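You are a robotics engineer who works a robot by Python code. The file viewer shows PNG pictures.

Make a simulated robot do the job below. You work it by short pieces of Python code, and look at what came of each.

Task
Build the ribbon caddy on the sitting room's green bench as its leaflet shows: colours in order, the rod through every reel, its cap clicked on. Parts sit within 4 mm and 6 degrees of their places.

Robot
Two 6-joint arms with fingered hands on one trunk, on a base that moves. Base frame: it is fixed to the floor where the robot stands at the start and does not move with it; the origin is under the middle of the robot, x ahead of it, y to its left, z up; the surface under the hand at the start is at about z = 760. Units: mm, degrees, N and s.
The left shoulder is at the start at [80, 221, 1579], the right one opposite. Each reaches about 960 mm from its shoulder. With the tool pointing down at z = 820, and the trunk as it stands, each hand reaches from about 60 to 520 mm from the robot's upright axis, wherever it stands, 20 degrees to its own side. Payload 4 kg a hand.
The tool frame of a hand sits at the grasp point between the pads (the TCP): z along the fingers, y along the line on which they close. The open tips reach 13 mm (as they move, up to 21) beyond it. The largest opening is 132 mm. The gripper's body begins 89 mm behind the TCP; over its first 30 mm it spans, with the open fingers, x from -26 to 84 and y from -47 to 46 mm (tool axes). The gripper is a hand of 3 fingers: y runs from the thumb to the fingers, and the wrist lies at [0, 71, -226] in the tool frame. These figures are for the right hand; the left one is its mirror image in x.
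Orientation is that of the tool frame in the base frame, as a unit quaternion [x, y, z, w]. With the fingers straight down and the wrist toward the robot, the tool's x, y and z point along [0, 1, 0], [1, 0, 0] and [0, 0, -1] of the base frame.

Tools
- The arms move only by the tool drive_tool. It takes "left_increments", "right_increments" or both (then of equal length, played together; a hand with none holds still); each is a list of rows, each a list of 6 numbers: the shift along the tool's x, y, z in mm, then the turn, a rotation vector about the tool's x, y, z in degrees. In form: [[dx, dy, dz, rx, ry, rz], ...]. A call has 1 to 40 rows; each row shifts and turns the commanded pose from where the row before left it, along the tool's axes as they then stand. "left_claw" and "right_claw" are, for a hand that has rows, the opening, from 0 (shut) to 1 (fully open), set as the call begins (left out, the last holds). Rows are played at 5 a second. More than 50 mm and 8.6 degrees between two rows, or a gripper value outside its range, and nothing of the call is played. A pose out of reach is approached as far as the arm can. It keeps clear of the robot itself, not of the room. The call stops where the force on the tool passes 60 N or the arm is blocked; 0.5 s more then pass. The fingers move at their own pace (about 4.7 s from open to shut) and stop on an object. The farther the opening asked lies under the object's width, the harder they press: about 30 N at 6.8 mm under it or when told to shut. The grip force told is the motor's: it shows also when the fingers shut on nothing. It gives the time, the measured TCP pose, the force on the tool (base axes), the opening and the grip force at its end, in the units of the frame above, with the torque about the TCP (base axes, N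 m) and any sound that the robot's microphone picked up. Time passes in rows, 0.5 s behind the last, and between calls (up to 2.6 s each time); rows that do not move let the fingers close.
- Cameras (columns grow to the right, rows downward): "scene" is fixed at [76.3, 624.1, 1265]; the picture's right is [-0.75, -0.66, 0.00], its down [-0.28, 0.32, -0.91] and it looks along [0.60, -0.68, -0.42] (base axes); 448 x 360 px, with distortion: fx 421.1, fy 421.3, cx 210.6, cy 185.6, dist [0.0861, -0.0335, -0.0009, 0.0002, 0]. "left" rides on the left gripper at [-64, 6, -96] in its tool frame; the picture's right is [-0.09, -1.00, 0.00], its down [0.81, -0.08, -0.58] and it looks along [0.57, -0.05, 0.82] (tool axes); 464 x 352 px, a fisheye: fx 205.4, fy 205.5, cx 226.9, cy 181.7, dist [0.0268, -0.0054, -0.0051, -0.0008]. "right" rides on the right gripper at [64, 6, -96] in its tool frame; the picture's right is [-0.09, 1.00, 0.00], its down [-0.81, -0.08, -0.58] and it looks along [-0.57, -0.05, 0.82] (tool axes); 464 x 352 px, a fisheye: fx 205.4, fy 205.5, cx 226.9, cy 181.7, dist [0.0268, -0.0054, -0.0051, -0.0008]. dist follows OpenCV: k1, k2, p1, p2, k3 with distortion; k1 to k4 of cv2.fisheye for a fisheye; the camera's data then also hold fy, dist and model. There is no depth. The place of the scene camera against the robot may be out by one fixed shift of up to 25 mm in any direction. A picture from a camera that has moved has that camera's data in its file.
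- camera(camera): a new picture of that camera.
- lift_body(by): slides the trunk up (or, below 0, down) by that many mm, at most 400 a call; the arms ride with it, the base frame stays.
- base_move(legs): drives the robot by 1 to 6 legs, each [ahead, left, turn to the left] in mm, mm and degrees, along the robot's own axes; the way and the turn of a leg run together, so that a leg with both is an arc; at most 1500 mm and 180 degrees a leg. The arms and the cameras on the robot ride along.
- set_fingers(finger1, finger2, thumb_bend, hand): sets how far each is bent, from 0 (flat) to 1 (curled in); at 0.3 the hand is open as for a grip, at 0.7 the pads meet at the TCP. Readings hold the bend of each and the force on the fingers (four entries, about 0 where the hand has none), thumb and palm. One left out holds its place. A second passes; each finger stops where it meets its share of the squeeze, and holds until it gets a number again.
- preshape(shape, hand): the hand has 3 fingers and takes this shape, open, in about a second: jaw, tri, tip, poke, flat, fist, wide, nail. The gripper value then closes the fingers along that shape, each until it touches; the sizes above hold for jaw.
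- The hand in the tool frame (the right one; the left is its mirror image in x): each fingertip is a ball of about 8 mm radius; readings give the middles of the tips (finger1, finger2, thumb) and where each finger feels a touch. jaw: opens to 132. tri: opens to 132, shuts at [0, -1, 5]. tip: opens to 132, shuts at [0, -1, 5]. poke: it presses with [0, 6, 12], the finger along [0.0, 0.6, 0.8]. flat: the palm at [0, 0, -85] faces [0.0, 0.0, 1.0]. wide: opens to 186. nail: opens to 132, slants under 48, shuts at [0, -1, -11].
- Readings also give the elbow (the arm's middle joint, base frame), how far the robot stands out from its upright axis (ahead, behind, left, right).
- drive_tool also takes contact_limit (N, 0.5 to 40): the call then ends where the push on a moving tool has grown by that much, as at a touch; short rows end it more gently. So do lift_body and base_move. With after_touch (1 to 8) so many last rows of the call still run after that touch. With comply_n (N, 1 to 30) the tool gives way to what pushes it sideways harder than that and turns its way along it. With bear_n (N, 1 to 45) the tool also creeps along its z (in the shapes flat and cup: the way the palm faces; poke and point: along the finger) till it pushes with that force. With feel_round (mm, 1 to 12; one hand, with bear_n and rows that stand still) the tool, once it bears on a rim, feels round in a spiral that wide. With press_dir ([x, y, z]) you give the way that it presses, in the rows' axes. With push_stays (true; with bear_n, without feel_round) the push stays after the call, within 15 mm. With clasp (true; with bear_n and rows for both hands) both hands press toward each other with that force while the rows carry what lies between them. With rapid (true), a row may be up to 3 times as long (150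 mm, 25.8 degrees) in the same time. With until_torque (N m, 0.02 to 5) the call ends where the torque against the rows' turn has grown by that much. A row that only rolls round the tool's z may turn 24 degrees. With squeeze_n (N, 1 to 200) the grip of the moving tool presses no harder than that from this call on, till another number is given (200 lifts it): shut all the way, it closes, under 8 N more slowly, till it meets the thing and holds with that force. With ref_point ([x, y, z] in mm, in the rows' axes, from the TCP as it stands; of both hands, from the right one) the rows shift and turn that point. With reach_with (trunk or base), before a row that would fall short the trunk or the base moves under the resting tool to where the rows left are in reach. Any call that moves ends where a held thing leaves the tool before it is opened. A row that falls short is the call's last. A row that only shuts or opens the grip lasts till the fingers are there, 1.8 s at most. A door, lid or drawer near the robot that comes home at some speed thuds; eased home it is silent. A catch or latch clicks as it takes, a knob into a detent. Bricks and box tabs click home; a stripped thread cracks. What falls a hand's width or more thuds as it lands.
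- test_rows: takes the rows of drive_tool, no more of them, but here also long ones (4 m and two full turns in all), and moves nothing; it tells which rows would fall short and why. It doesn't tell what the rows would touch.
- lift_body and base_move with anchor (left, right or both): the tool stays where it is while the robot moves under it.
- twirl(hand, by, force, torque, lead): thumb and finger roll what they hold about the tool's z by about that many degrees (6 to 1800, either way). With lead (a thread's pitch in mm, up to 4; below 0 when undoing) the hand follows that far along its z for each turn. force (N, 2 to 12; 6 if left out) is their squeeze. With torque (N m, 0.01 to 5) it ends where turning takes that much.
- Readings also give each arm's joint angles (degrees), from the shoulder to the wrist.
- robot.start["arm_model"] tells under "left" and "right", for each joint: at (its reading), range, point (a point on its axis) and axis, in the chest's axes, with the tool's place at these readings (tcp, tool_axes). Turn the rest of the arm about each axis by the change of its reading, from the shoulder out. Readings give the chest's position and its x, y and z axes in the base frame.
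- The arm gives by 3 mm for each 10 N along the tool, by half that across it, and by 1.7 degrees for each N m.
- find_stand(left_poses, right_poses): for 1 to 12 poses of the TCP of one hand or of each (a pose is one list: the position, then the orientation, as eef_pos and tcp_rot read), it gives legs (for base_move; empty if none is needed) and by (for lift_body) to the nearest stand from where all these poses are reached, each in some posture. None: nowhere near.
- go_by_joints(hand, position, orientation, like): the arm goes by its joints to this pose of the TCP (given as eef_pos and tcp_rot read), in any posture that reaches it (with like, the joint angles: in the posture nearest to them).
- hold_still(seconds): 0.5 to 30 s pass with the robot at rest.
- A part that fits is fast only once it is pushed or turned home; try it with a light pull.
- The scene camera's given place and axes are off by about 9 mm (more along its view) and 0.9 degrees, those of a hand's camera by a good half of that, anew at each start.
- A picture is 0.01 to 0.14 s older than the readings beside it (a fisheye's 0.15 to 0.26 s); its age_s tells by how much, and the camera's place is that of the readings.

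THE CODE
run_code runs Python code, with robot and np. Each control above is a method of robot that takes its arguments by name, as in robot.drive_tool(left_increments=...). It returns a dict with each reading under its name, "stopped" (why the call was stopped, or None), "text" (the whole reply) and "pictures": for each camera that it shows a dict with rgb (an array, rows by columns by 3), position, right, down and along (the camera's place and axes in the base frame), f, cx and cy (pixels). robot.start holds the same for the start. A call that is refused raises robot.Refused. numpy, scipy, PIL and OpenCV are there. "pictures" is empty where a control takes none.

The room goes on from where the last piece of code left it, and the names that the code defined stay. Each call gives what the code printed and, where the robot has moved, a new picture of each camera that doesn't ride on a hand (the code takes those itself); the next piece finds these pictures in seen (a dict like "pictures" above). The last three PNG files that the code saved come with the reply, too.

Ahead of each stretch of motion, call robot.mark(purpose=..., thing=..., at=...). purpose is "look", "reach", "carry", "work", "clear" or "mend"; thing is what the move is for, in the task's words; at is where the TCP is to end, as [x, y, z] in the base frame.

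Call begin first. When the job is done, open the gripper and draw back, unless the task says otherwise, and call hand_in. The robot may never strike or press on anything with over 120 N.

Request:
begin()

```text
The code runs in /workdir/runs/start0.
clock: 0.0
left_eef_pos: [728.0, 220.9, 1048.8]
left_tcp_rot: [0.685, 0.685, 0.174, 0.175]
left_wrist_force: [-0.6, 0.0, 0.2]
left_ft_torque: [0.0, 0.04, -0.02]
left_grip_width: 131.5
left_grasp_force: 0.0
left_shape: jaw
left_bend: [0.3, 0.3, 0.3]
left_finger forces: [0.0, 0.0, 0.0, 0.1, 0.1, 0.1]
left_fingertips: [[-12.2, 74.3, 4.8], [11.4, 74.5, 4.3], [-0.1, -75.0, 3.3]]
left_joint angles: [0.0, 36.6, 0.0, 56.7, 0.0, -104.6, 0.0]
left_elbow: [333.6, 222.5, 1301.9]
right_eef_pos: [642.2, -230.7, 1011.6]
right_tcp_rot: [0.707, 0.707, 0.0, -0.001]
right_wrist_force: [0.3, 0.2, 0.1]
right_ft_torque: [-0.02, 0.01, -0.03]
right_grip_width: 132.0
right_grasp_force: 0.0
right_shape: jaw
right_bend: [0.3, 0.3, 0.3]
right_finger forces: [0.0, 0.0, 0.1, 0.0, 0.0, 0.0]
right_fingertips: [[11.9, 74.1, 5.4], [-12.2, 73.6, 5.2], [-0.2, -75.3, 4.0]]
right_joint angles: [0.9, 48.2, 0.0, 28.0, -0.7, -116.1, -1.0]
right_elbow: [385.4, -225.2, 1355.7]
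trunk travel left (down, up): [-832.0, 8.0]
robot x, y, heading: [-0.9, 2.5, -0.1]
stands out: [807.0, 290.0, 292.0, 294.0]
chest position: [6.9, 0.7, 1577.9]
chest axes: [[1.0, 0.0, -0.0038], [0.0, 1.0, 0.0], [0.0038, 0.0, 1.0]]
at 0 s; pictures: scene
```

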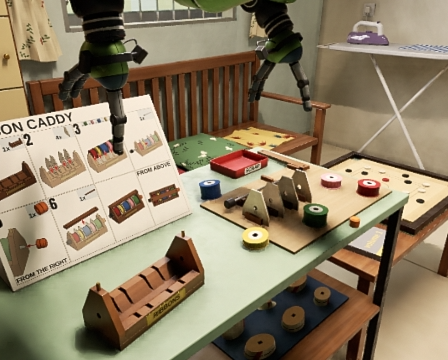

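```python
from PIL import Image
import cv2, json
print(robot.start.keys())
print(robot.start['text'] if 'text' in robot.start else '')
print(robot.start['arm_model'])
P={}
for c in ['scene','left','right']:
    r=robot.camera(camera=c)
    p=r['pictures'][c]; P[c]=p
    print(c,{k:v for k,v in p.items() if k!='rgb'})
    im=Image.fromarray(np.asarray(p['rgb']).astype(np.uint8))
    im.resize((im.width*3,im.height*3),Image.LANCZOS).save(f'{c}0.png')
```

```text
dict_keys(['stopped', 'text', 'clock', 'left_eef_pos', 'left_tcp_rot', 'left_wrist_force', 'left_ft_torque', 'left_grip_width', 'left_grasp_force', 'left_shape', 'left_bend', 'left_finger forces', 'left_fingertips', 'left_joint angles', 'left_elbow', 'right_eef_pos', 'right_tcp_rot', 'right_wrist_force', 'right_ft_torque', 'right_grip_width', 'right_grasp_force', 'right_shape', 'right_bend', 'right_finger forces', 'right_fingertips', 'right_joint angles', 'right_elbow', 'trunk travel left (down, up)', 'robot x, y, heading', 'stands out', 'chest position', 'chest axes', 'pictures', 'arm_model'])
clock: 0.0
left_eef_pos: [728.0, 220.9, 1048.8]
left_tcp_rot: [0.685, 0.685, 0.174, 0.175]
left_wrist_force: [-0.6, 0.0, 0.2]
left_ft_torque: [0.0, 0.04, -0.02]
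left_grip_width: 131.5
left_grasp_force: 0.0
left_shape: jaw
left_bend: [0.3, 0.3, 0.3]
left_finger forces: [0.0, 0.0, 0.0, 0.1, 0.1, 0.1]
left_fingertips: [[-12.2, 74.3, 4.8], [11.4, 74.5, 4.3], [-0.1, -75.0, 3.3]]
left_joint angles: [0.0, 36.6, 0.0, 56.7, 0.0, -104.6, 0.0]
left_elbow: [333.6, 222.5, 1301.9]
right_eef_pos: [642.2, -230.7, 1011.6]
right_tcp_rot: [0.707, 0.707, 0.0, -0.001]
right_wrist_force: [0.3, 0.2, 0.1]
right_ft_torque: [-0.02, 0.01, -0.03]
right_grip_width: 132.0
right_grasp_force: 0.0
right_shape: jaw
right_bend: [0.3, 0.3, 0.3]
right_finger forces: [0.0, 0.0, 0.1, 0.0, 0.0, 0.0]
right_fingertips: [[11.9, 74.1, 5.4], [-12.2, 73.6, 5.2], [-0.2, -75.3, 4.0]]
right_joint angles: [0.9, 48.2, 0.0, 28.0, -0.7, -116.1, -1.0]
right_elbow: [385.4, -225.2, 1355.7]
trunk travel left (down, up): [-832.0, 8.0]
robot x, y, heading: [-0.9, 2.5, -0.1]
stands out: [807.0, 290.0, 292.0, 294.0]
chest position: [6.9, 0.7, 1577.9]
chest axes: [[1.0, 0.0, -0.0038], [0.0, 1.0, 0.0], [0.0038, 0.0, 1.0]]
{'left': {'at': [0.0, 36.61, 0.0, 56.75, 0.0, -104.56, 0.01], 'range': [[-107.0, 107.0], [-66.0, 124.0], [0.0, 0.0], [2.0, 147.0], [-164.0, 164.0], [-115.0, 115.0], [-172.0, 172.0]], 'point': [[73.6, 220.9, 104.0], [74.0, 220.9, 0.4], [141.4, 220.9, -89.6], [329.2, 220.9, -277.0], [440.8, 220.9, -308.0], [672.9, 220.8, -293.5], [659.5, 220.8, -362.2]], 'axis': [[-0.0038, 0.0, 1.0], [-0.0001, -1.0, 0.0], [0.0, 0.0, 0.0], [-0.0001, -1.0, 0.0], [-0.9981, 0.0, -0.0624], [0.0, -1.0, 0.0], [0.1905, 0.0, 0.9817]], 'slides': [False, False, False, False, False, False, False], 'tcp': [720.5, 220.9, -525.1], 'tool_axes': [[-0.0001, 1.0, 0.0001], [0.8745, 0.0001, 0.485], [0.485, 0.0001, -0.8745]]}, 'right': {'at': [0.92, 48.2, 0.0, 28.0, -0.65, -116.07, -0.99], 'range': [[-107.0, 107.0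], [-66.0, 124.0], [0.0, 0.0], [2.0, 147.0], [-164.0, 164.0], [-115.0, 115.0], [-172.0, 172.0]], 'point': [[73.6, -220.8, 104.0], [74.0, -220.8, 0.4], [158.1, -222.1, -74.2], [379.6, -225.7, -220.1], [477.1, -227.2, -282.6], [703.1, -230.8, -337.2], [658.5, -230.8, -391.1]], 'axis': [[0.0038, 0.0, -1.0], [-0.016, -0.9999, 0.0], [0.0, 0.0, 0.0], [-0.016, -0.9999, 0.0], [0.9719, -0.0155, -0.2348], [-0.0133, -0.9999, 0.011], [-0.6381, 0.0, -0.77]], 'slides': [False, False, False, False, False, False, False], 'tcp': [633.8, -230.8, -563.3], 'tool_axes': [[0.0, 1.0, 0.0], [1.0, 0.0, 0.0061], [0.0061, 0.0, -1.0]]}}
scene {'position': array([  76.3,  624.1, 1265. ]), 'right': array([-0.7531, -0.6579,  0.    ]), 'down': array([-0.2772,  0.3173, -0.9069]), 'along': array([ 0.5966, -0.683 , -0.4213]), 'f': 421.1, 'cx': 210.6, 'cy': 185.6, 'fy': 421.3, 'dist': array([ 0.0861, -0.0335, -0.0009,  0.0002,  0.    ]), 'model': 'radial', 'age_s': 0.088}
left {'position': array([ 688.7,  157.5, 1134.7]), 'right': array([-0.8743, -0.0935, -0.4763]), 'down': array([-0.3423,  0.8146,  0.4684]), 'along': array([ 0.3442,  0.5726, -0.7441]), 'f': 205.4, 'cx': 226.9, 'cy': 181.7, 'fy': 205.5, 'dist': array([ 0.0268, -0.0054, -0.0051, -0.0008]), 'model': 'fisheye', 'age_s': 0.196}
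right {'position': array([ 646.9, -167.6, 1107.3]), 'right': array([ 9.956e-01, -9.380e-02, -8.000e-04]), 'down': array([-0.0762, -0.8142,  0.5756]), 'along': array([-0.0546, -0.573 , -0.8177]), 'f': 205.4, 'cx': 226.9, 'cy': 181.7, 'fy': 205.5, 'dist': array([ 0.0268, -0.0054, -0.0051, -0.0008]), 'model': 'fisheye', 'age_s': 0.214}
at 0 s; pictures: scene0.png, left0.png, right0.png
```

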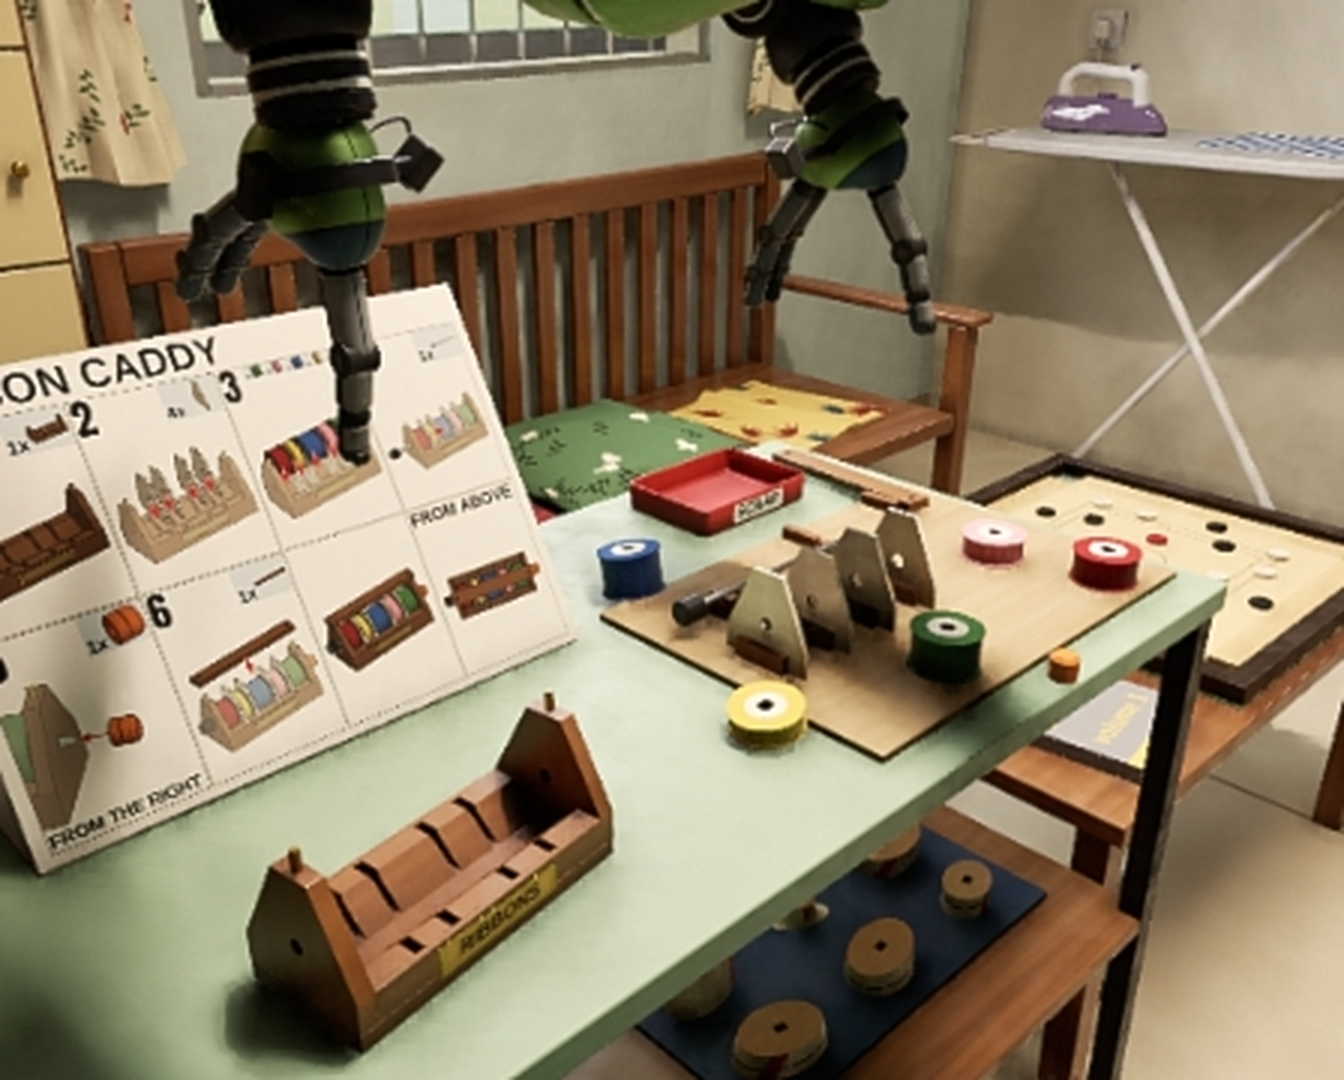

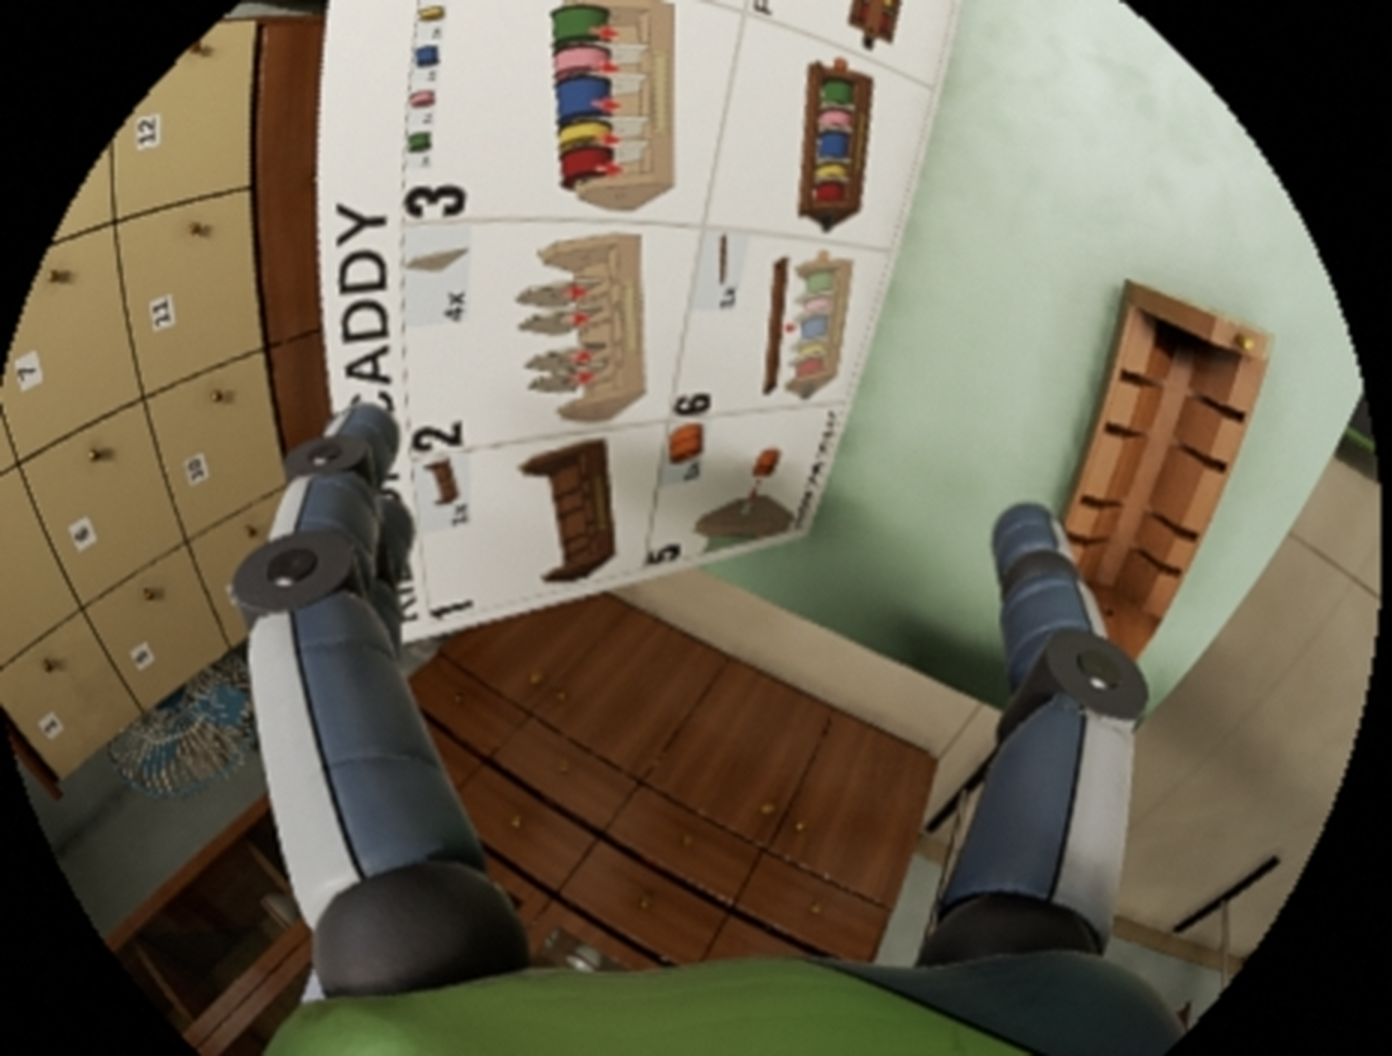

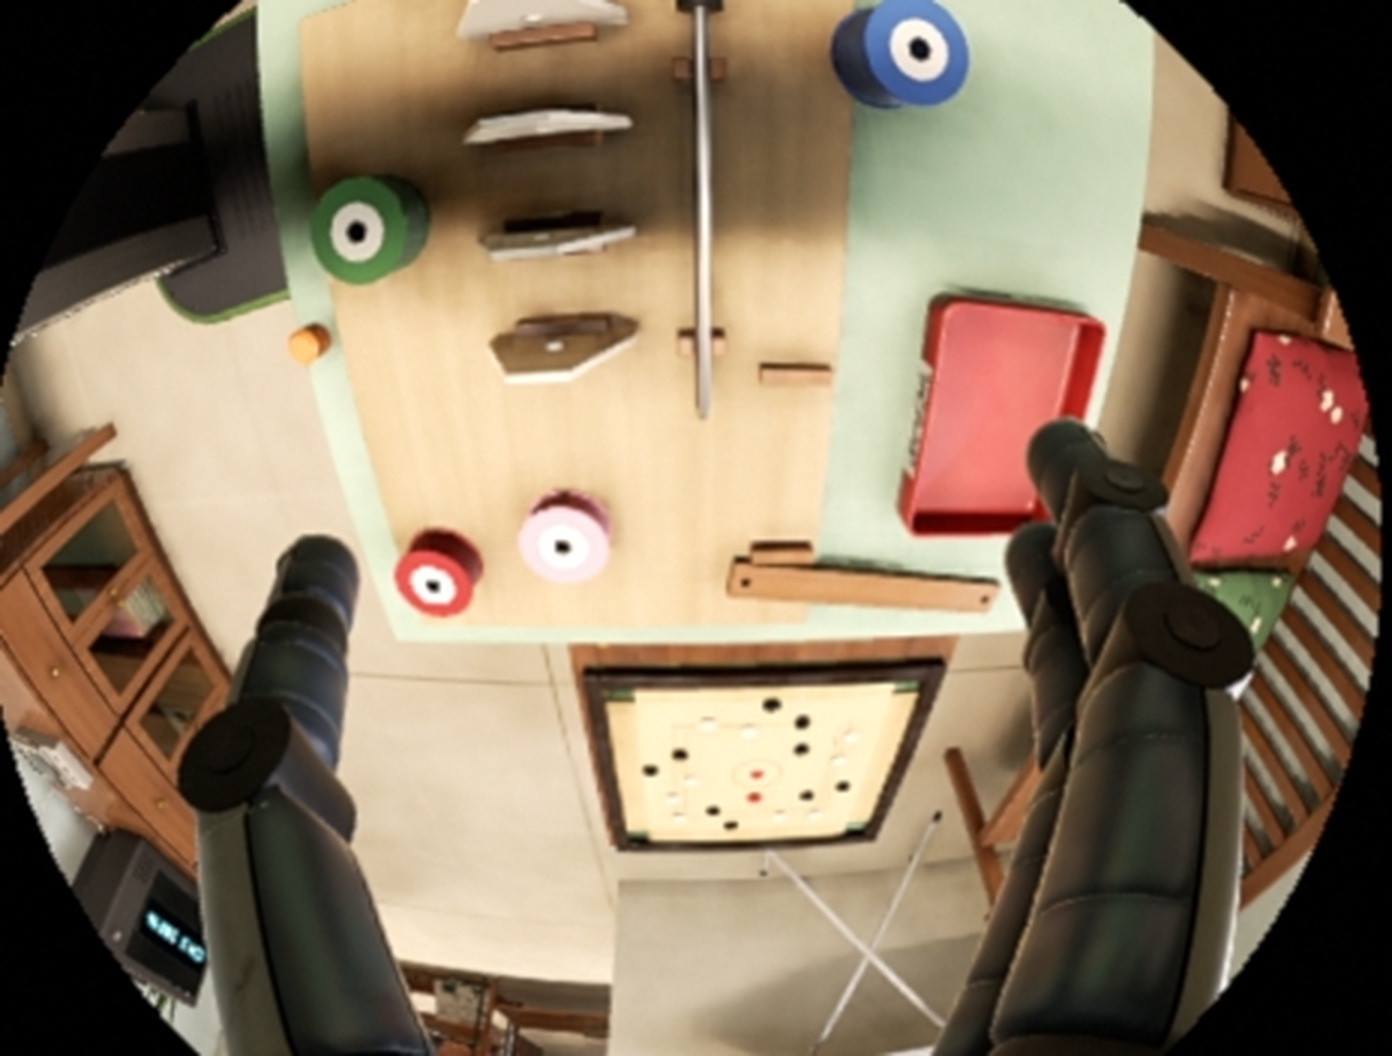

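```python
def crop(p,box,s,name,rot=0):
    im=Image.fromarray(np.asarray(p['rgb']).astype(np.uint8)).crop(box)
    im=im.resize((im.width*s,im.height*s),Image.BICUBIC)
    if rot: im=im.rotate(rot,expand=True)
    im.save(name)
a=[np.asarray(robot.camera(camera='scene')['pictures']['scene']['rgb']).astype(float) for i in range(3)]
print(np.abs(a[0]-a[1]).mean())
crop(P['scene'],(0,90,200,295),6,'a.png')
crop(P['left'],(100,0,330,220),6,'b.png',-90)
crop(P['scene'],(190,135,415,265),6,'c.png')
```

```text
0.7977657903439154
at 0 s; pictures: a.png, b.png, c.png
```

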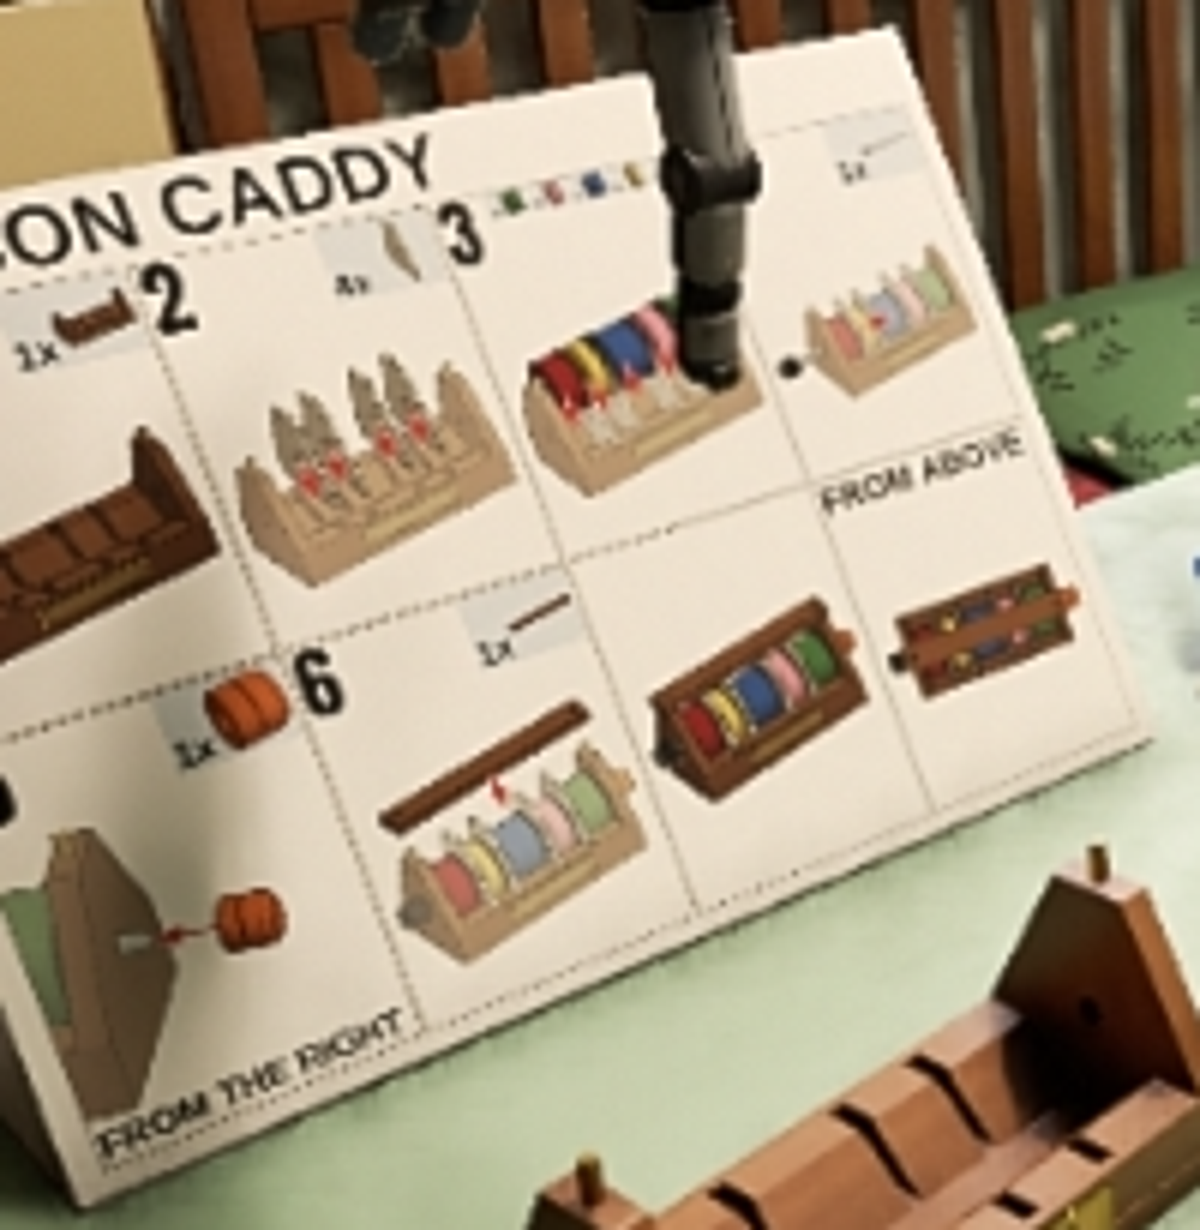

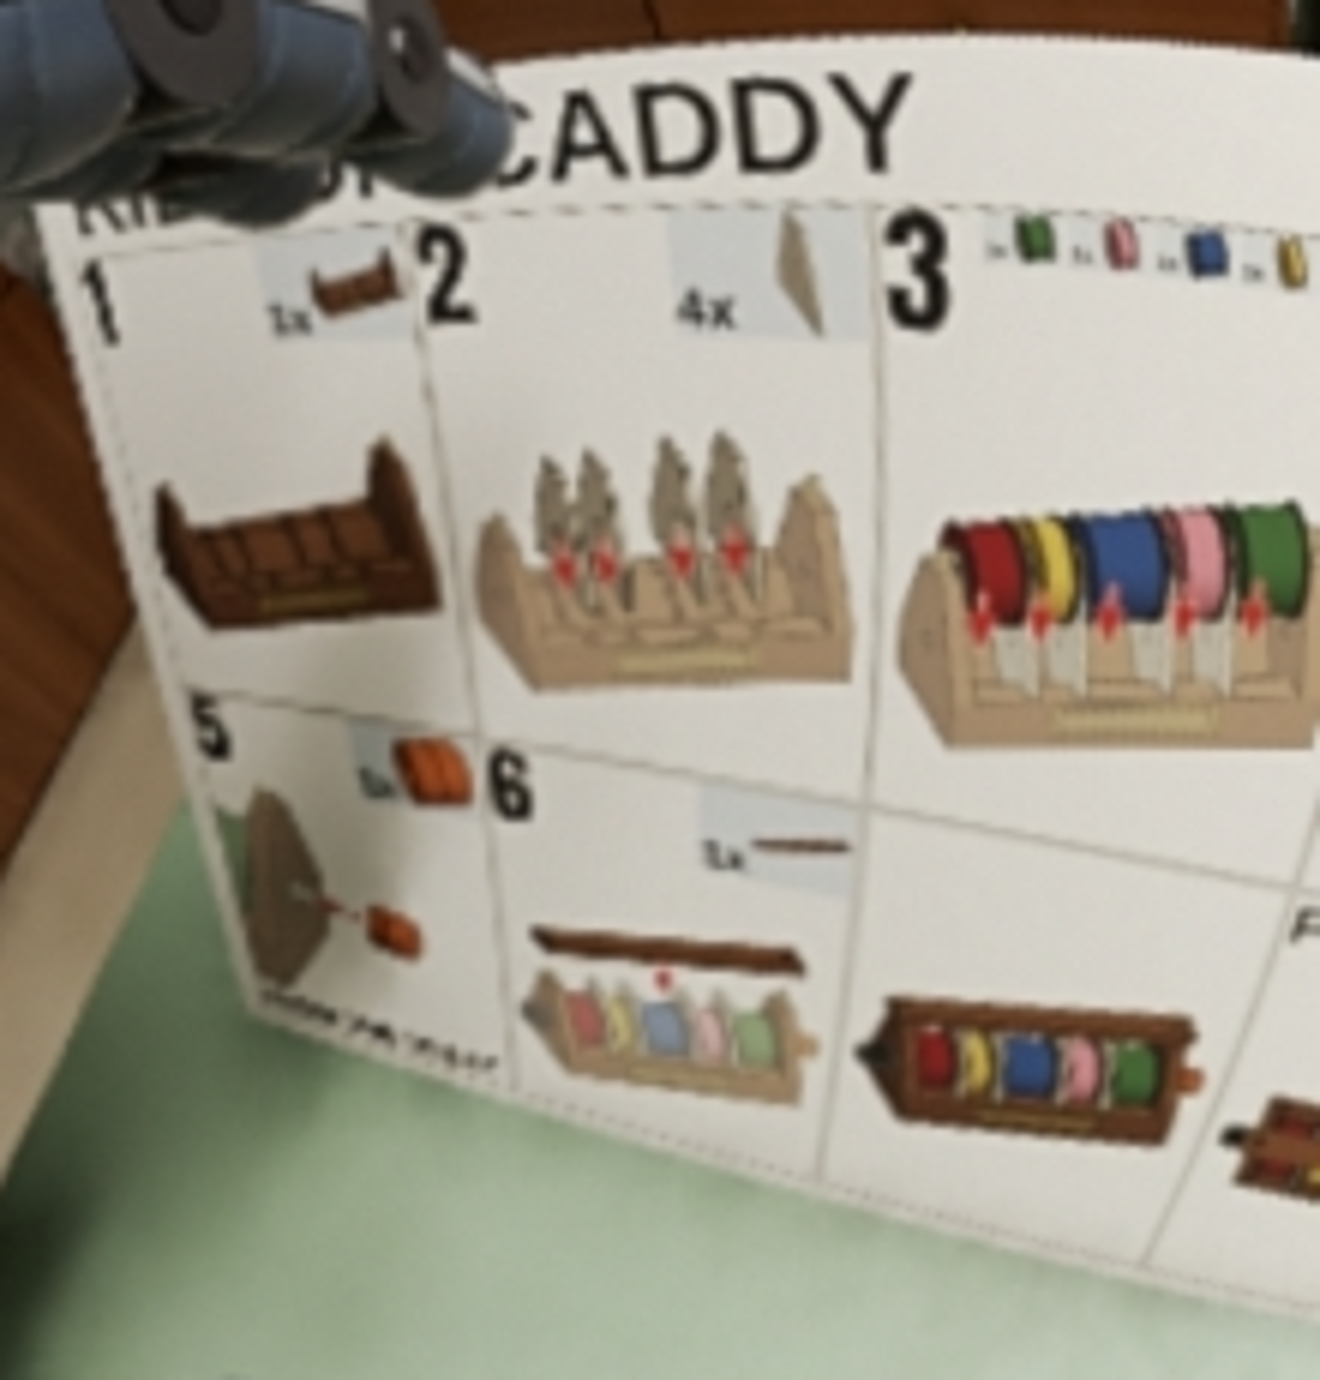

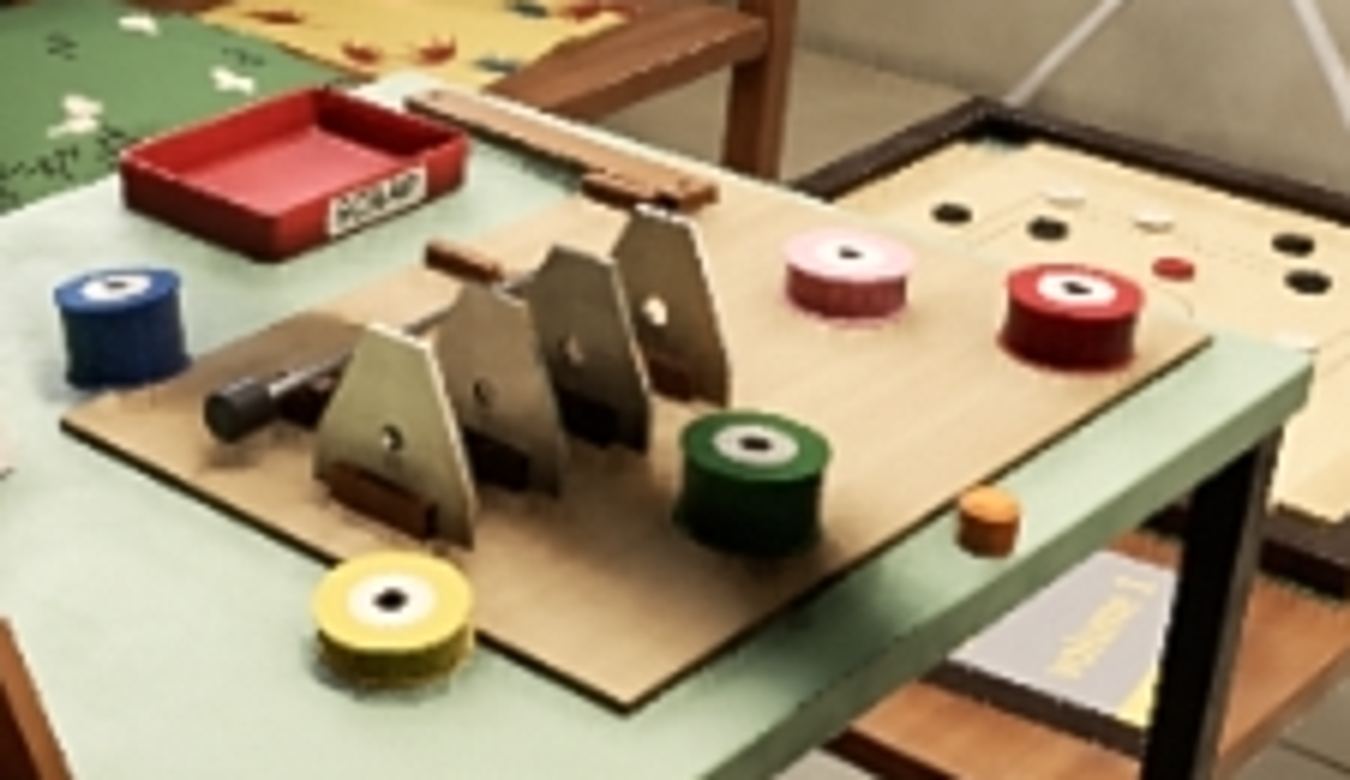

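```python
from scipy.spatial.transform import Rotation as Rot
from scipy.optimize import least_squares
np.set_printoptions(precision=2,suppress=True,linewidth=150)
def Kof(p): return np.array([[p['f'],0,p['cx']],[0,p['fy'],p['cy']],[0,0,1.]])
def Rof(p): return np.array([p['right'],p['down'],p['along']],float)
def proj(p,X):
    X=np.asarray(X,float); sh=X.shape[:-1]
    c=(X.reshape(-1,3)-p['position'])@Rof(p).T
    d=p['dist']
    if p['model']=='fisheye':
        r=np.hypot(c[:,0],c[:,1])+1e-12; t=np.arctan2(r,c[:,2])
        td=t*(1+d[0]*t**2+d[1]*t**4+d[2]*t**6+d[3]*t**8)
        x=td*c[:,0]/r; y=td*c[:,1]/r
        x[t>1.45]=99
    else:
        a=c[:,0]/c[:,2]; b=c[:,1]/c[:,2]; r2=a*a+b*b
        k=1+d[0]*r2+d[1]*r2**2+d[4]*r2**3
        x=a*k+2*d[2]*a*b+d[3]*(r2+2*a*a); y=b*k+d[2]*(r2+2*b*b)+2*d[3]*a*b
        x[(c[:,2]<=0)|(r2>1.5)]=99
    return np.stack([x*p['f']+p['cx'],y*p['fy']+p['cy']],-1).reshape(sh+(2,))
def ray(p,uv):
    uv=np.asarray(uv,float).reshape(-1,1,2)
    if p['model']=='fisheye':
        x=(uv[:,0,0]-p['cx'])/p['f']; y=(uv[:,0,1]-p['cy'])/p['fy']; td=np.hypot(x,y)+1e-12; t=td.copy(); d=p['dist']
        for i in range(20): t=td/(1+d[0]*t**2+d[1]*t**4+d[2]*t**6+d[3]*t**8)
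        c=np.stack([np.sin(t)*x/td,np.sin(t)*y/td,np.cos(t)],-1)
    else:
        n=cv2.undistortPoints(uv,Kof(p),np.asarray(p['dist'],float))[:,0]
        c=np.c_[n,np.ones(len(n))]; c/=np.linalg.norm(c,axis=1)[:,None]
    w=c@Rof(p)
    return w[0] if len(w)==1 else w
def onz(p,uv,z):
    r=np.atleast_2d(ray(p,uv)); o=np.asarray(p['position'],float)
    X=o+r*((z-o[2])/r[:,2])[:,None]
    return X[0] if len(X)==1 else X
def tri(obs):
    A=np.zeros((3,3)); b=np.zeros(3)
    L=[]
    for p,uv in obs:
        r=ray(p,uv); M=np.eye(3)-np.outer(r,r); A+=M; b+=M@p['position']; L.append((M,p['position']))
    X=np.linalg.solve(A,b)
    return X,[round(float(np.linalg.norm(M@(X-o))),1) for M,o in L]
def ortho(p,x0,x1,y0,y1,z,s=3,name=None,grid=20):
    # top view: up=+x, left=+y
    xs=np.arange(x1,x0,-1/s); ys=np.arange(y1,y0,-1/s)
    Y,X=np.meshgrid(ys,xs); uv=proj(p,np.stack([X,Y,np.full_like(X,z)],-1)).astype(np.float32)
    im=cv2.remap(np.asarray(p['rgb']).astype(np.uint8),uv[...,0],uv[...,1],cv2.INTER_CUBIC)
    if grid:
        for gx in range(int(np.ceil(x0/grid))*grid,int(x1),grid):
            for gy in range(int(np.ceil(y0/grid))*grid,int(y1),grid):
                cv2.circle(im,(int(round((y1-gy)*s)),int(round((x1-gx)*s))),1,(0,0,255),-1)
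            cv2.putText(im,str(gx),(0,int((x1-gx)*s)+4),0,0.4,(0,0,255),1)
        for gy in range(int(np.ceil(y0/grid))*grid,int(y1),grid):
            cv2.putText(im,str(gy),(int((y1-gy)*s)-14,10),0,0.4,(0,0,255),1)
    if name: Image.fromarray(im).save(name)
    return im
u3=lambda u,v:((u+.5)/3-.5,(v+.5)/3-.5)
cc=lambda u,v:(190+(u+.5)/6-.5,135+(v+.5)/6-.5)
S,Lc,Rc=P['scene'],P['left'],P['right']
for n,a,b in [('green',(755,443),(357,231)),('red',(1076,288),(433,586)),('pink',(851,253),(563,547)),('blue',(118,286),(919,49)),('cap',(989,500),(305,346)),('boardcorner',(628,707),(303,18)),('handle far hole',(435,97),(986,599))]:
    print(n,tri([(S,cc(*a)),(Rc,u3(*b))]))
print('dowel R',tri([(S,u3(548,695)),(Lc,u3(1249,344))]))
ortho(Rc,380,980,-650,-30,760,2,'a.png',40)
ortho(Lc,380,800,0,450,790,3,'b.png',20)
crop(S,(70,220,220,360),8,'c.png')
```

```text
green (array([ 469.48, -176.78,  802.45]), [11.4, 11.4])
red (array([ 440.35, -417.37,  790.82]), [10.2, 10.2])
pink (array([ 538.99, -397.53,  786.22]), [12.5, 12.5])
blue (array([ 745.81, -120.12,  815.44]), [12.3, 12.3])
cap (array([ 398.73, -236.3 ,  776.94]), [11.1, 11.1])
boardcorner (array([439.34, -37.7 , 767.86]), [11.5, 11.5])
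handle far hole (array([ 835.5 , -479.37,  776.76]), [18.1, 18.1])
dowel R (array([565.41, 158.89, 855.96]), [10.3, 10.3])
at 0 s; pictures: a.png, b.png, c.png
```

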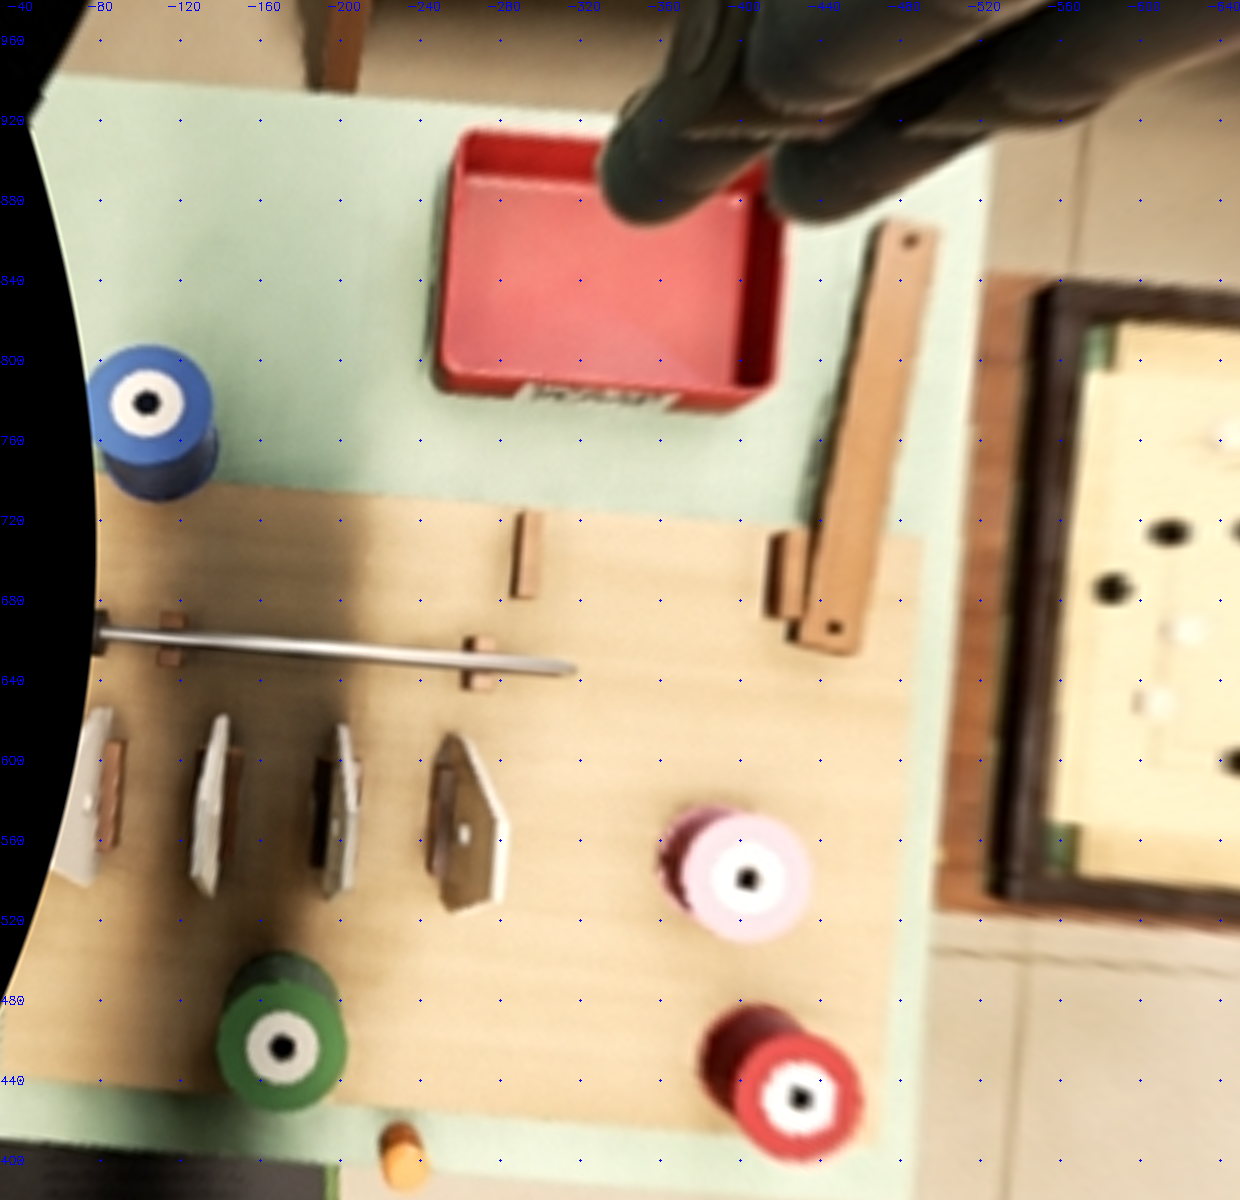

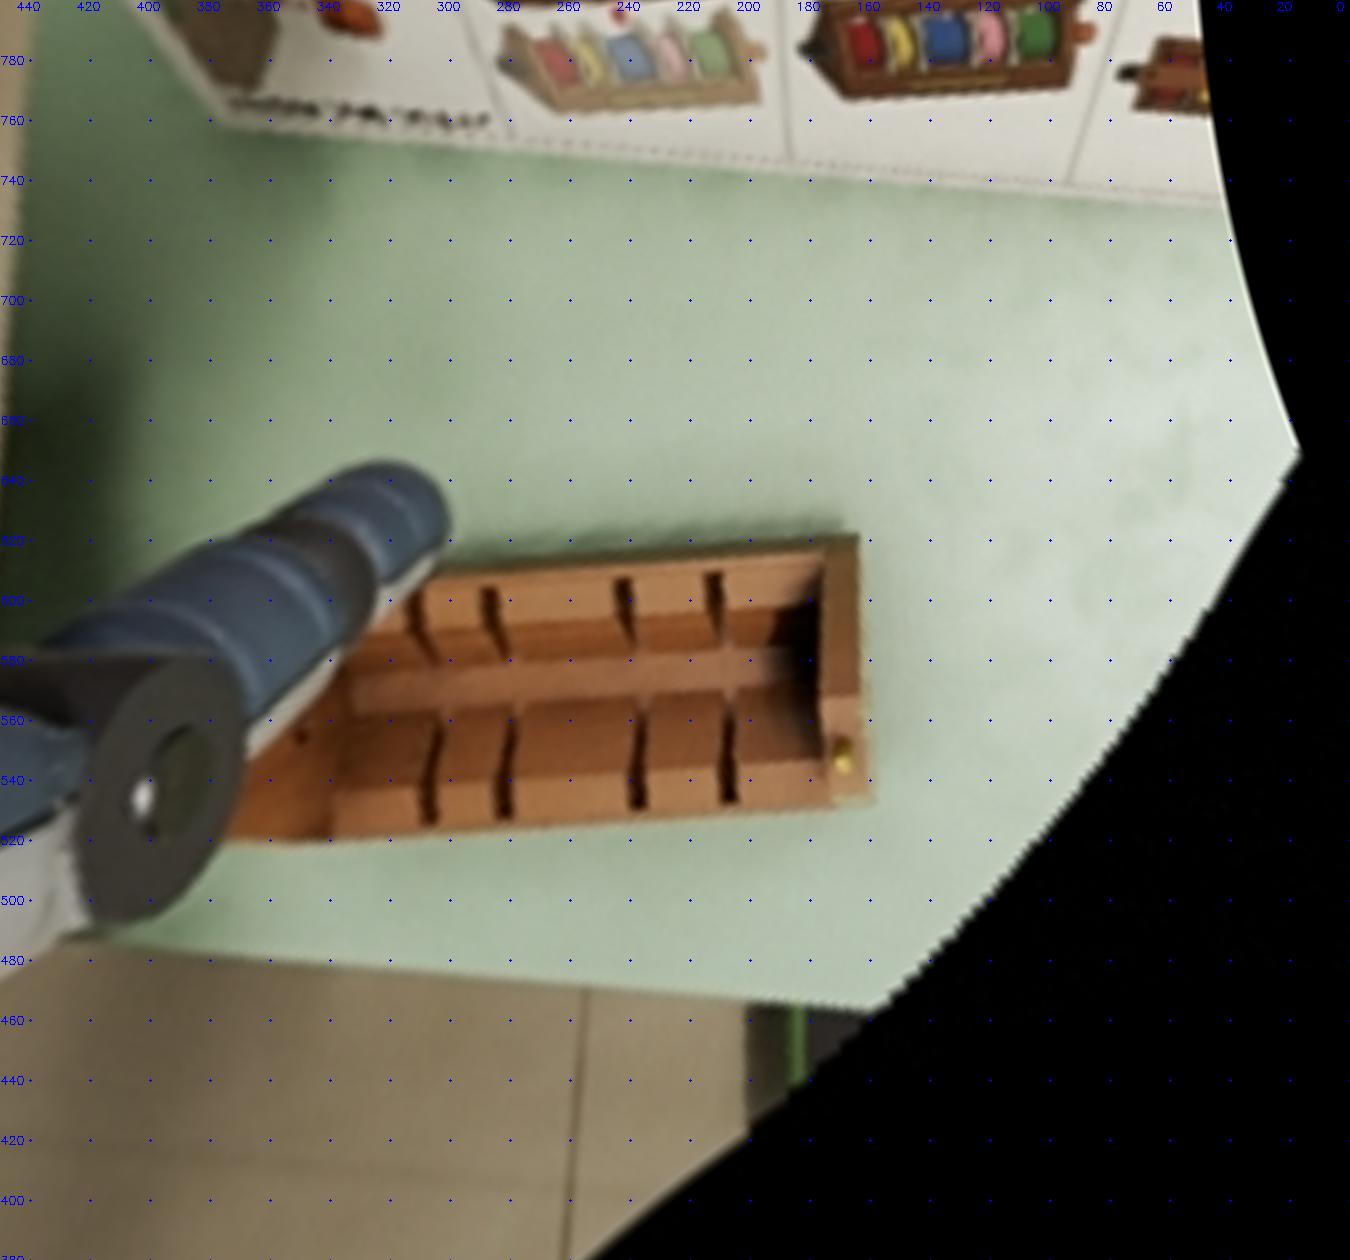

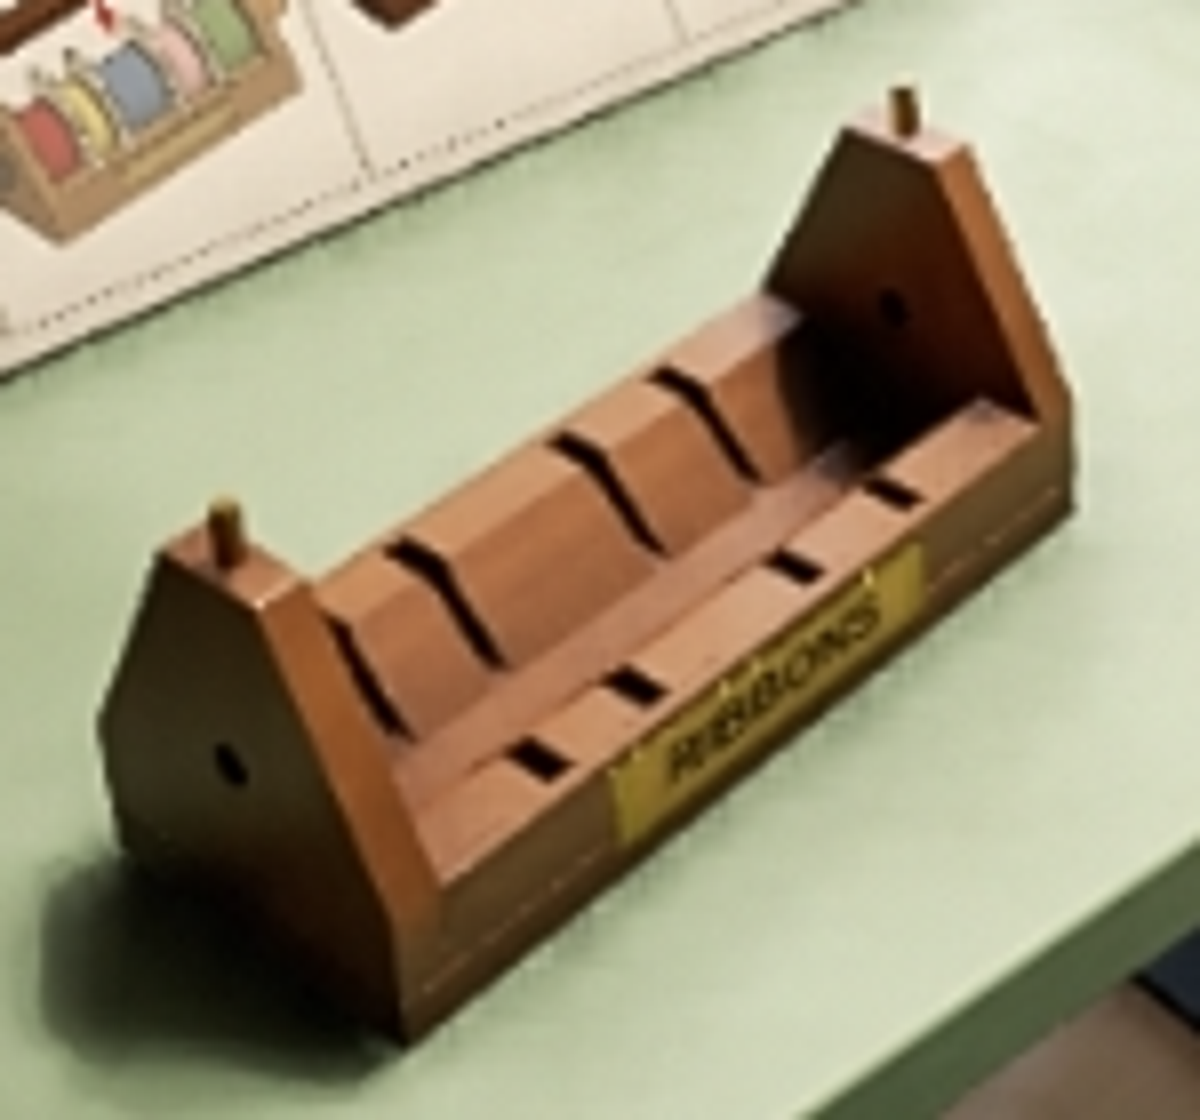

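```python
AM=robot.start['arm_model']
ST=dict(robot.start)
def fk(h,q,chest=None,all=False):
    m=AM[h]; Rm=np.eye(3); t=np.zeros(3); pts=[]
    for i in range(7):
        p=np.array(m['point'][i]); pts.append(Rm@p+t)
        a=np.array(m['axis'][i])
        if np.linalg.norm(a)<.5: continue
        Ri=Rot.from_rotvec(a/np.linalg.norm(a)*np.radians(q[i]-m['at'][i])).as_matrix()
        t=Rm@(p-Ri@p)+t; Rm=Rm@Ri
    pos=Rm@np.array(m['tcp'])+t; R=Rm@np.array(m['tool_axes']).T
    C=np.array(ST['chest axes']).T; c=np.array(ST['chest position'] if chest is None else chest,float)
    if all: return C@pos+c, C@R, np.array(pts)@C.T+c
    return C@pos+c, C@R
IDX=[0,1,3,4,5,6]
def ik(h,pos,R,q0=None,chest=None):
    m=AM[h]; rg=np.array(m['range'])[IDX]
    q0=np.array(ST[h+'_joint angles'] if q0 is None else q0,float)
    def f(x):
        q=np.zeros(7); q[IDX]=x; p,Rr=fk(h,q,chest)
        return np.r_[p-pos,300*Rot.from_matrix(Rr@R.T).as_rotvec()]
    s=least_squares(f,np.clip(q0[IDX],rg[:,0]+.01,rg[:,1]-.01),bounds=(rg[:,0],rg[:,1]),max_nfev=60)
    q=np.zeros(7); q[IDX]=s.x
    return q,float(np.linalg.norm(s.fun))
def ikall(h,pos,R,chest=None):
    out=[]
    for j5 in (-120,-50,50,120):
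        for j6 in (-70,70):
            for j7 in (-90,90):
                q,e=ik(h,pos,R,[0,30,0,60,j5,j6,j7],chest)
                if e<1 and not any(np.abs(q-o).max()<3 for o in out): out.append(q)
    return out
def RR(z,y):
    z=np.array(z,float); z/=np.linalg.norm(z); y=np.array(y,float); y=y-z*(y@z); y/=np.linalg.norm(y)
    return np.c_[np.cross(y,z),y,z]
import time
t=time.time()
for cz in (1578,1400,1300):
  ch=[7,0,cz]
  for nm,pos in [('rack1',(580,-80,840)),('rack4',(568,-250,840)),('slot1',(565,308,845))]:
    for y in ([0,1,0],[0,-1,0]):
        print(cz,nm,y,[q.round() for q in ikall('right',np.array(pos),RR([0,0,-1],y),ch)])
  print(time.time()-t)
```

```text
1578 rack1 [0, 1, 0] []
1578 rack1 [0, -1, 0] [array([  -8.,   34.,    0.,   21., -132.,   60., -109.]), array([ -8.,  34.,   0.,  21.,  48., -60.,  71.]), array([  -8.,   43.,    0.,    3., -128.,   53., -117.]), array([ -8.,  43.,   0.,   3.,  52., -53.,  63.])]
1578 rack4 [0, 1, 0] [array([ -5.,  28.,   0.,  34., -43., -71., -67.]), array([ -5.,  28.,   0.,  34., 137.,  71., 113.])]
1578 rack4 [0, -1, 0] [array([  12.,   31.,    0.,   28., -139.,   73., -119.]), array([ 12.,  31.,   0.,  28.,  41., -73.,  61.])]
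1578 slot1 [0, 1, 0] []
1578 slot1 [0, -1, 0] []
2.043976306915283
1400 rack1 [0, 1, 0] [array([ -23.,   26.,    0.,   68.,  -38., -108.,  -75.]), array([-23.,  26.,   0.,  68., 142., 108., 105.])]
1400 rack1 [0, -1, 0] [array([  -8.,   19.,    0.,   78., -140.,   91.,  -79.]), array([ -8.,  19.,   0.,  78.,  40., -91., 101.])]
1400 rack4 [0, 1, 0] [array([  -5.,   17.,    0.,   82.,  -41., -100.,  -92.]), array([ -5.,  17.,   0.,  82., 139., 100.,  88.])]
1400 rack4 [0, -1, 0] [array([  12.,   18.,    0.,   80., -140.,  104.,  -94.]), array([  12.,   18.,    0.,   80.,   40., -104.,   86.])]
1400 slot1 [0, 1, 0] []
1400 slot1 [0, -1, 0] []
4.026720762252808
1300 rack1 [0, 1, 0] []
1300 rack1 [0, -1, 0] [array([  -8.,   22.,    0.,   91., -139.,  103.,  -69.]), array([  -8.,   22.,    0.,   91.,   41., -103.,  111.])]
1300 rack4 [0, 1, 0] [array([  -5.,   20.,    0.,   95.,  -43., -111., -103.]), array([ -5.,  20.,   0.,  95., 137., 111.,  77.])]
1300 rack4 [0, -1, 0] [array([  12.,   21.,    0.,   93., -136.,  115.,  -83.])]
1300 slot1 [0, 1, 0] []
1300 slot1 [0, -1, 0] [array([ -43.,   54.,    0.,   36., -149.,   64.,  -54.]), array([-43.,  54.,   0.,  36.,  31., -64., 126.])]
6.028472661972046
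at 0 s; pictures: none, as the robot has not moved
```

```python
def zoom(p,box,s,name=None,pts=None,lines=None,step=10):
    x0,y0,x1,y1=box
    im=np.array(Image.fromarray(np.asarray(p['rgb']).astype(np.uint8)).crop(box).resize(((x1-x0)*s,(y1-y0)*s),Image.BICUBIC))
    T=lambda uv:((np.asarray(uv)-[x0,y0]+.5)*s-.5)
    if lines is not None:
        for L in lines:
            q=T(proj(p,L))
            if np.abs(q).max()<1e4: cv2.polylines(im,[np.round(q*16).astype(np.int32)],False,(0,255,255),1,cv2.LINE_AA,4)
    if pts is not None:
        for q in pts:
            q=T(q if len(q)==2 else proj(p,q)); cv2.drawMarker(im,(int(round(q[0])),int(round(q[1]))),(255,0,255),cv2.MARKER_CROSS,9,1)
    if step:
        for u in range(-(-x0//step)*step,x1,step):
            a=int(T((u,0))[0]); cv2.line(im,(a,0),(a,6),(0,0,255),1); cv2.putText(im,str(u),(a-12,18),0,0.4,(0,0,255),1)
        for v in range(-(-y0//step)*step,y1,step):
            a=int(T((0,v))[1]); cv2.line(im,(0,a),(6,a),(0,0,255),1); cv2.putText(im,str(v),(8,a+4),0,0.4,(0,0,255),1)
    if name: Image.fromarray(im).save(name)
    return im
def pose(st,h): return np.array(st[h+'_eef_pos'],float),Rot.from_quat(st[h+'_tcp_rot']).as_matrix()
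def tips(st,h):
    p,R=pose(st,h); return np.array(st[h+'_fingertips'])@R.T+p
def circ(c,n,r,k=40):
    n=np.array(n,float); n/=np.linalg.norm(n); a=np.cross(n,[0.3,0.5,0.81]); a/=np.linalg.norm(a); b=np.cross(n,a)
    t=np.linspace(0,2*np.pi,k)[:,None]; return np.asarray(c)+r*(np.cos(t)*a+np.sin(t)*b)
def balls(p,T,r=8): return [circ(t,t-p['position'],r) for t in T]
zoom(S,(40,30,330,170),5,'a.png',lines=balls(S,np.r_[tips(ST,'left'),tips(ST,'right')]))
zoom(Rc,(50,110,430,290),4,'b.png',lines=balls(Rc,tips(ST,'right')))
zoom(Lc,(50,110,430,290),4,'c.png',lines=balls(Lc,tips(ST,'left')))
for h,c in (('left',Lc),('right',Rc)):
    p,R=pose(ST,h); print(R.T@(c['position']-p), Rof(c)@R)
r=robot.camera(camera='right'); print(r.keys()); print(r['text'])
```

```text
[-63.53   6.57 -94.15] [[-0.09 -1.    0.  ]
 [ 0.81 -0.08 -0.58]
 [ 0.57 -0.05  0.82]]
[ 63.24   4.56 -95.62] [[-0.09  1.   -0.  ]
 [-0.81 -0.08 -0.58]
 [-0.57 -0.05  0.82]]
dict_keys(['stopped', 'text', 'taken', 'pictures'])
taken
at 0 s; pictures: a.png, b.png, c.png
```

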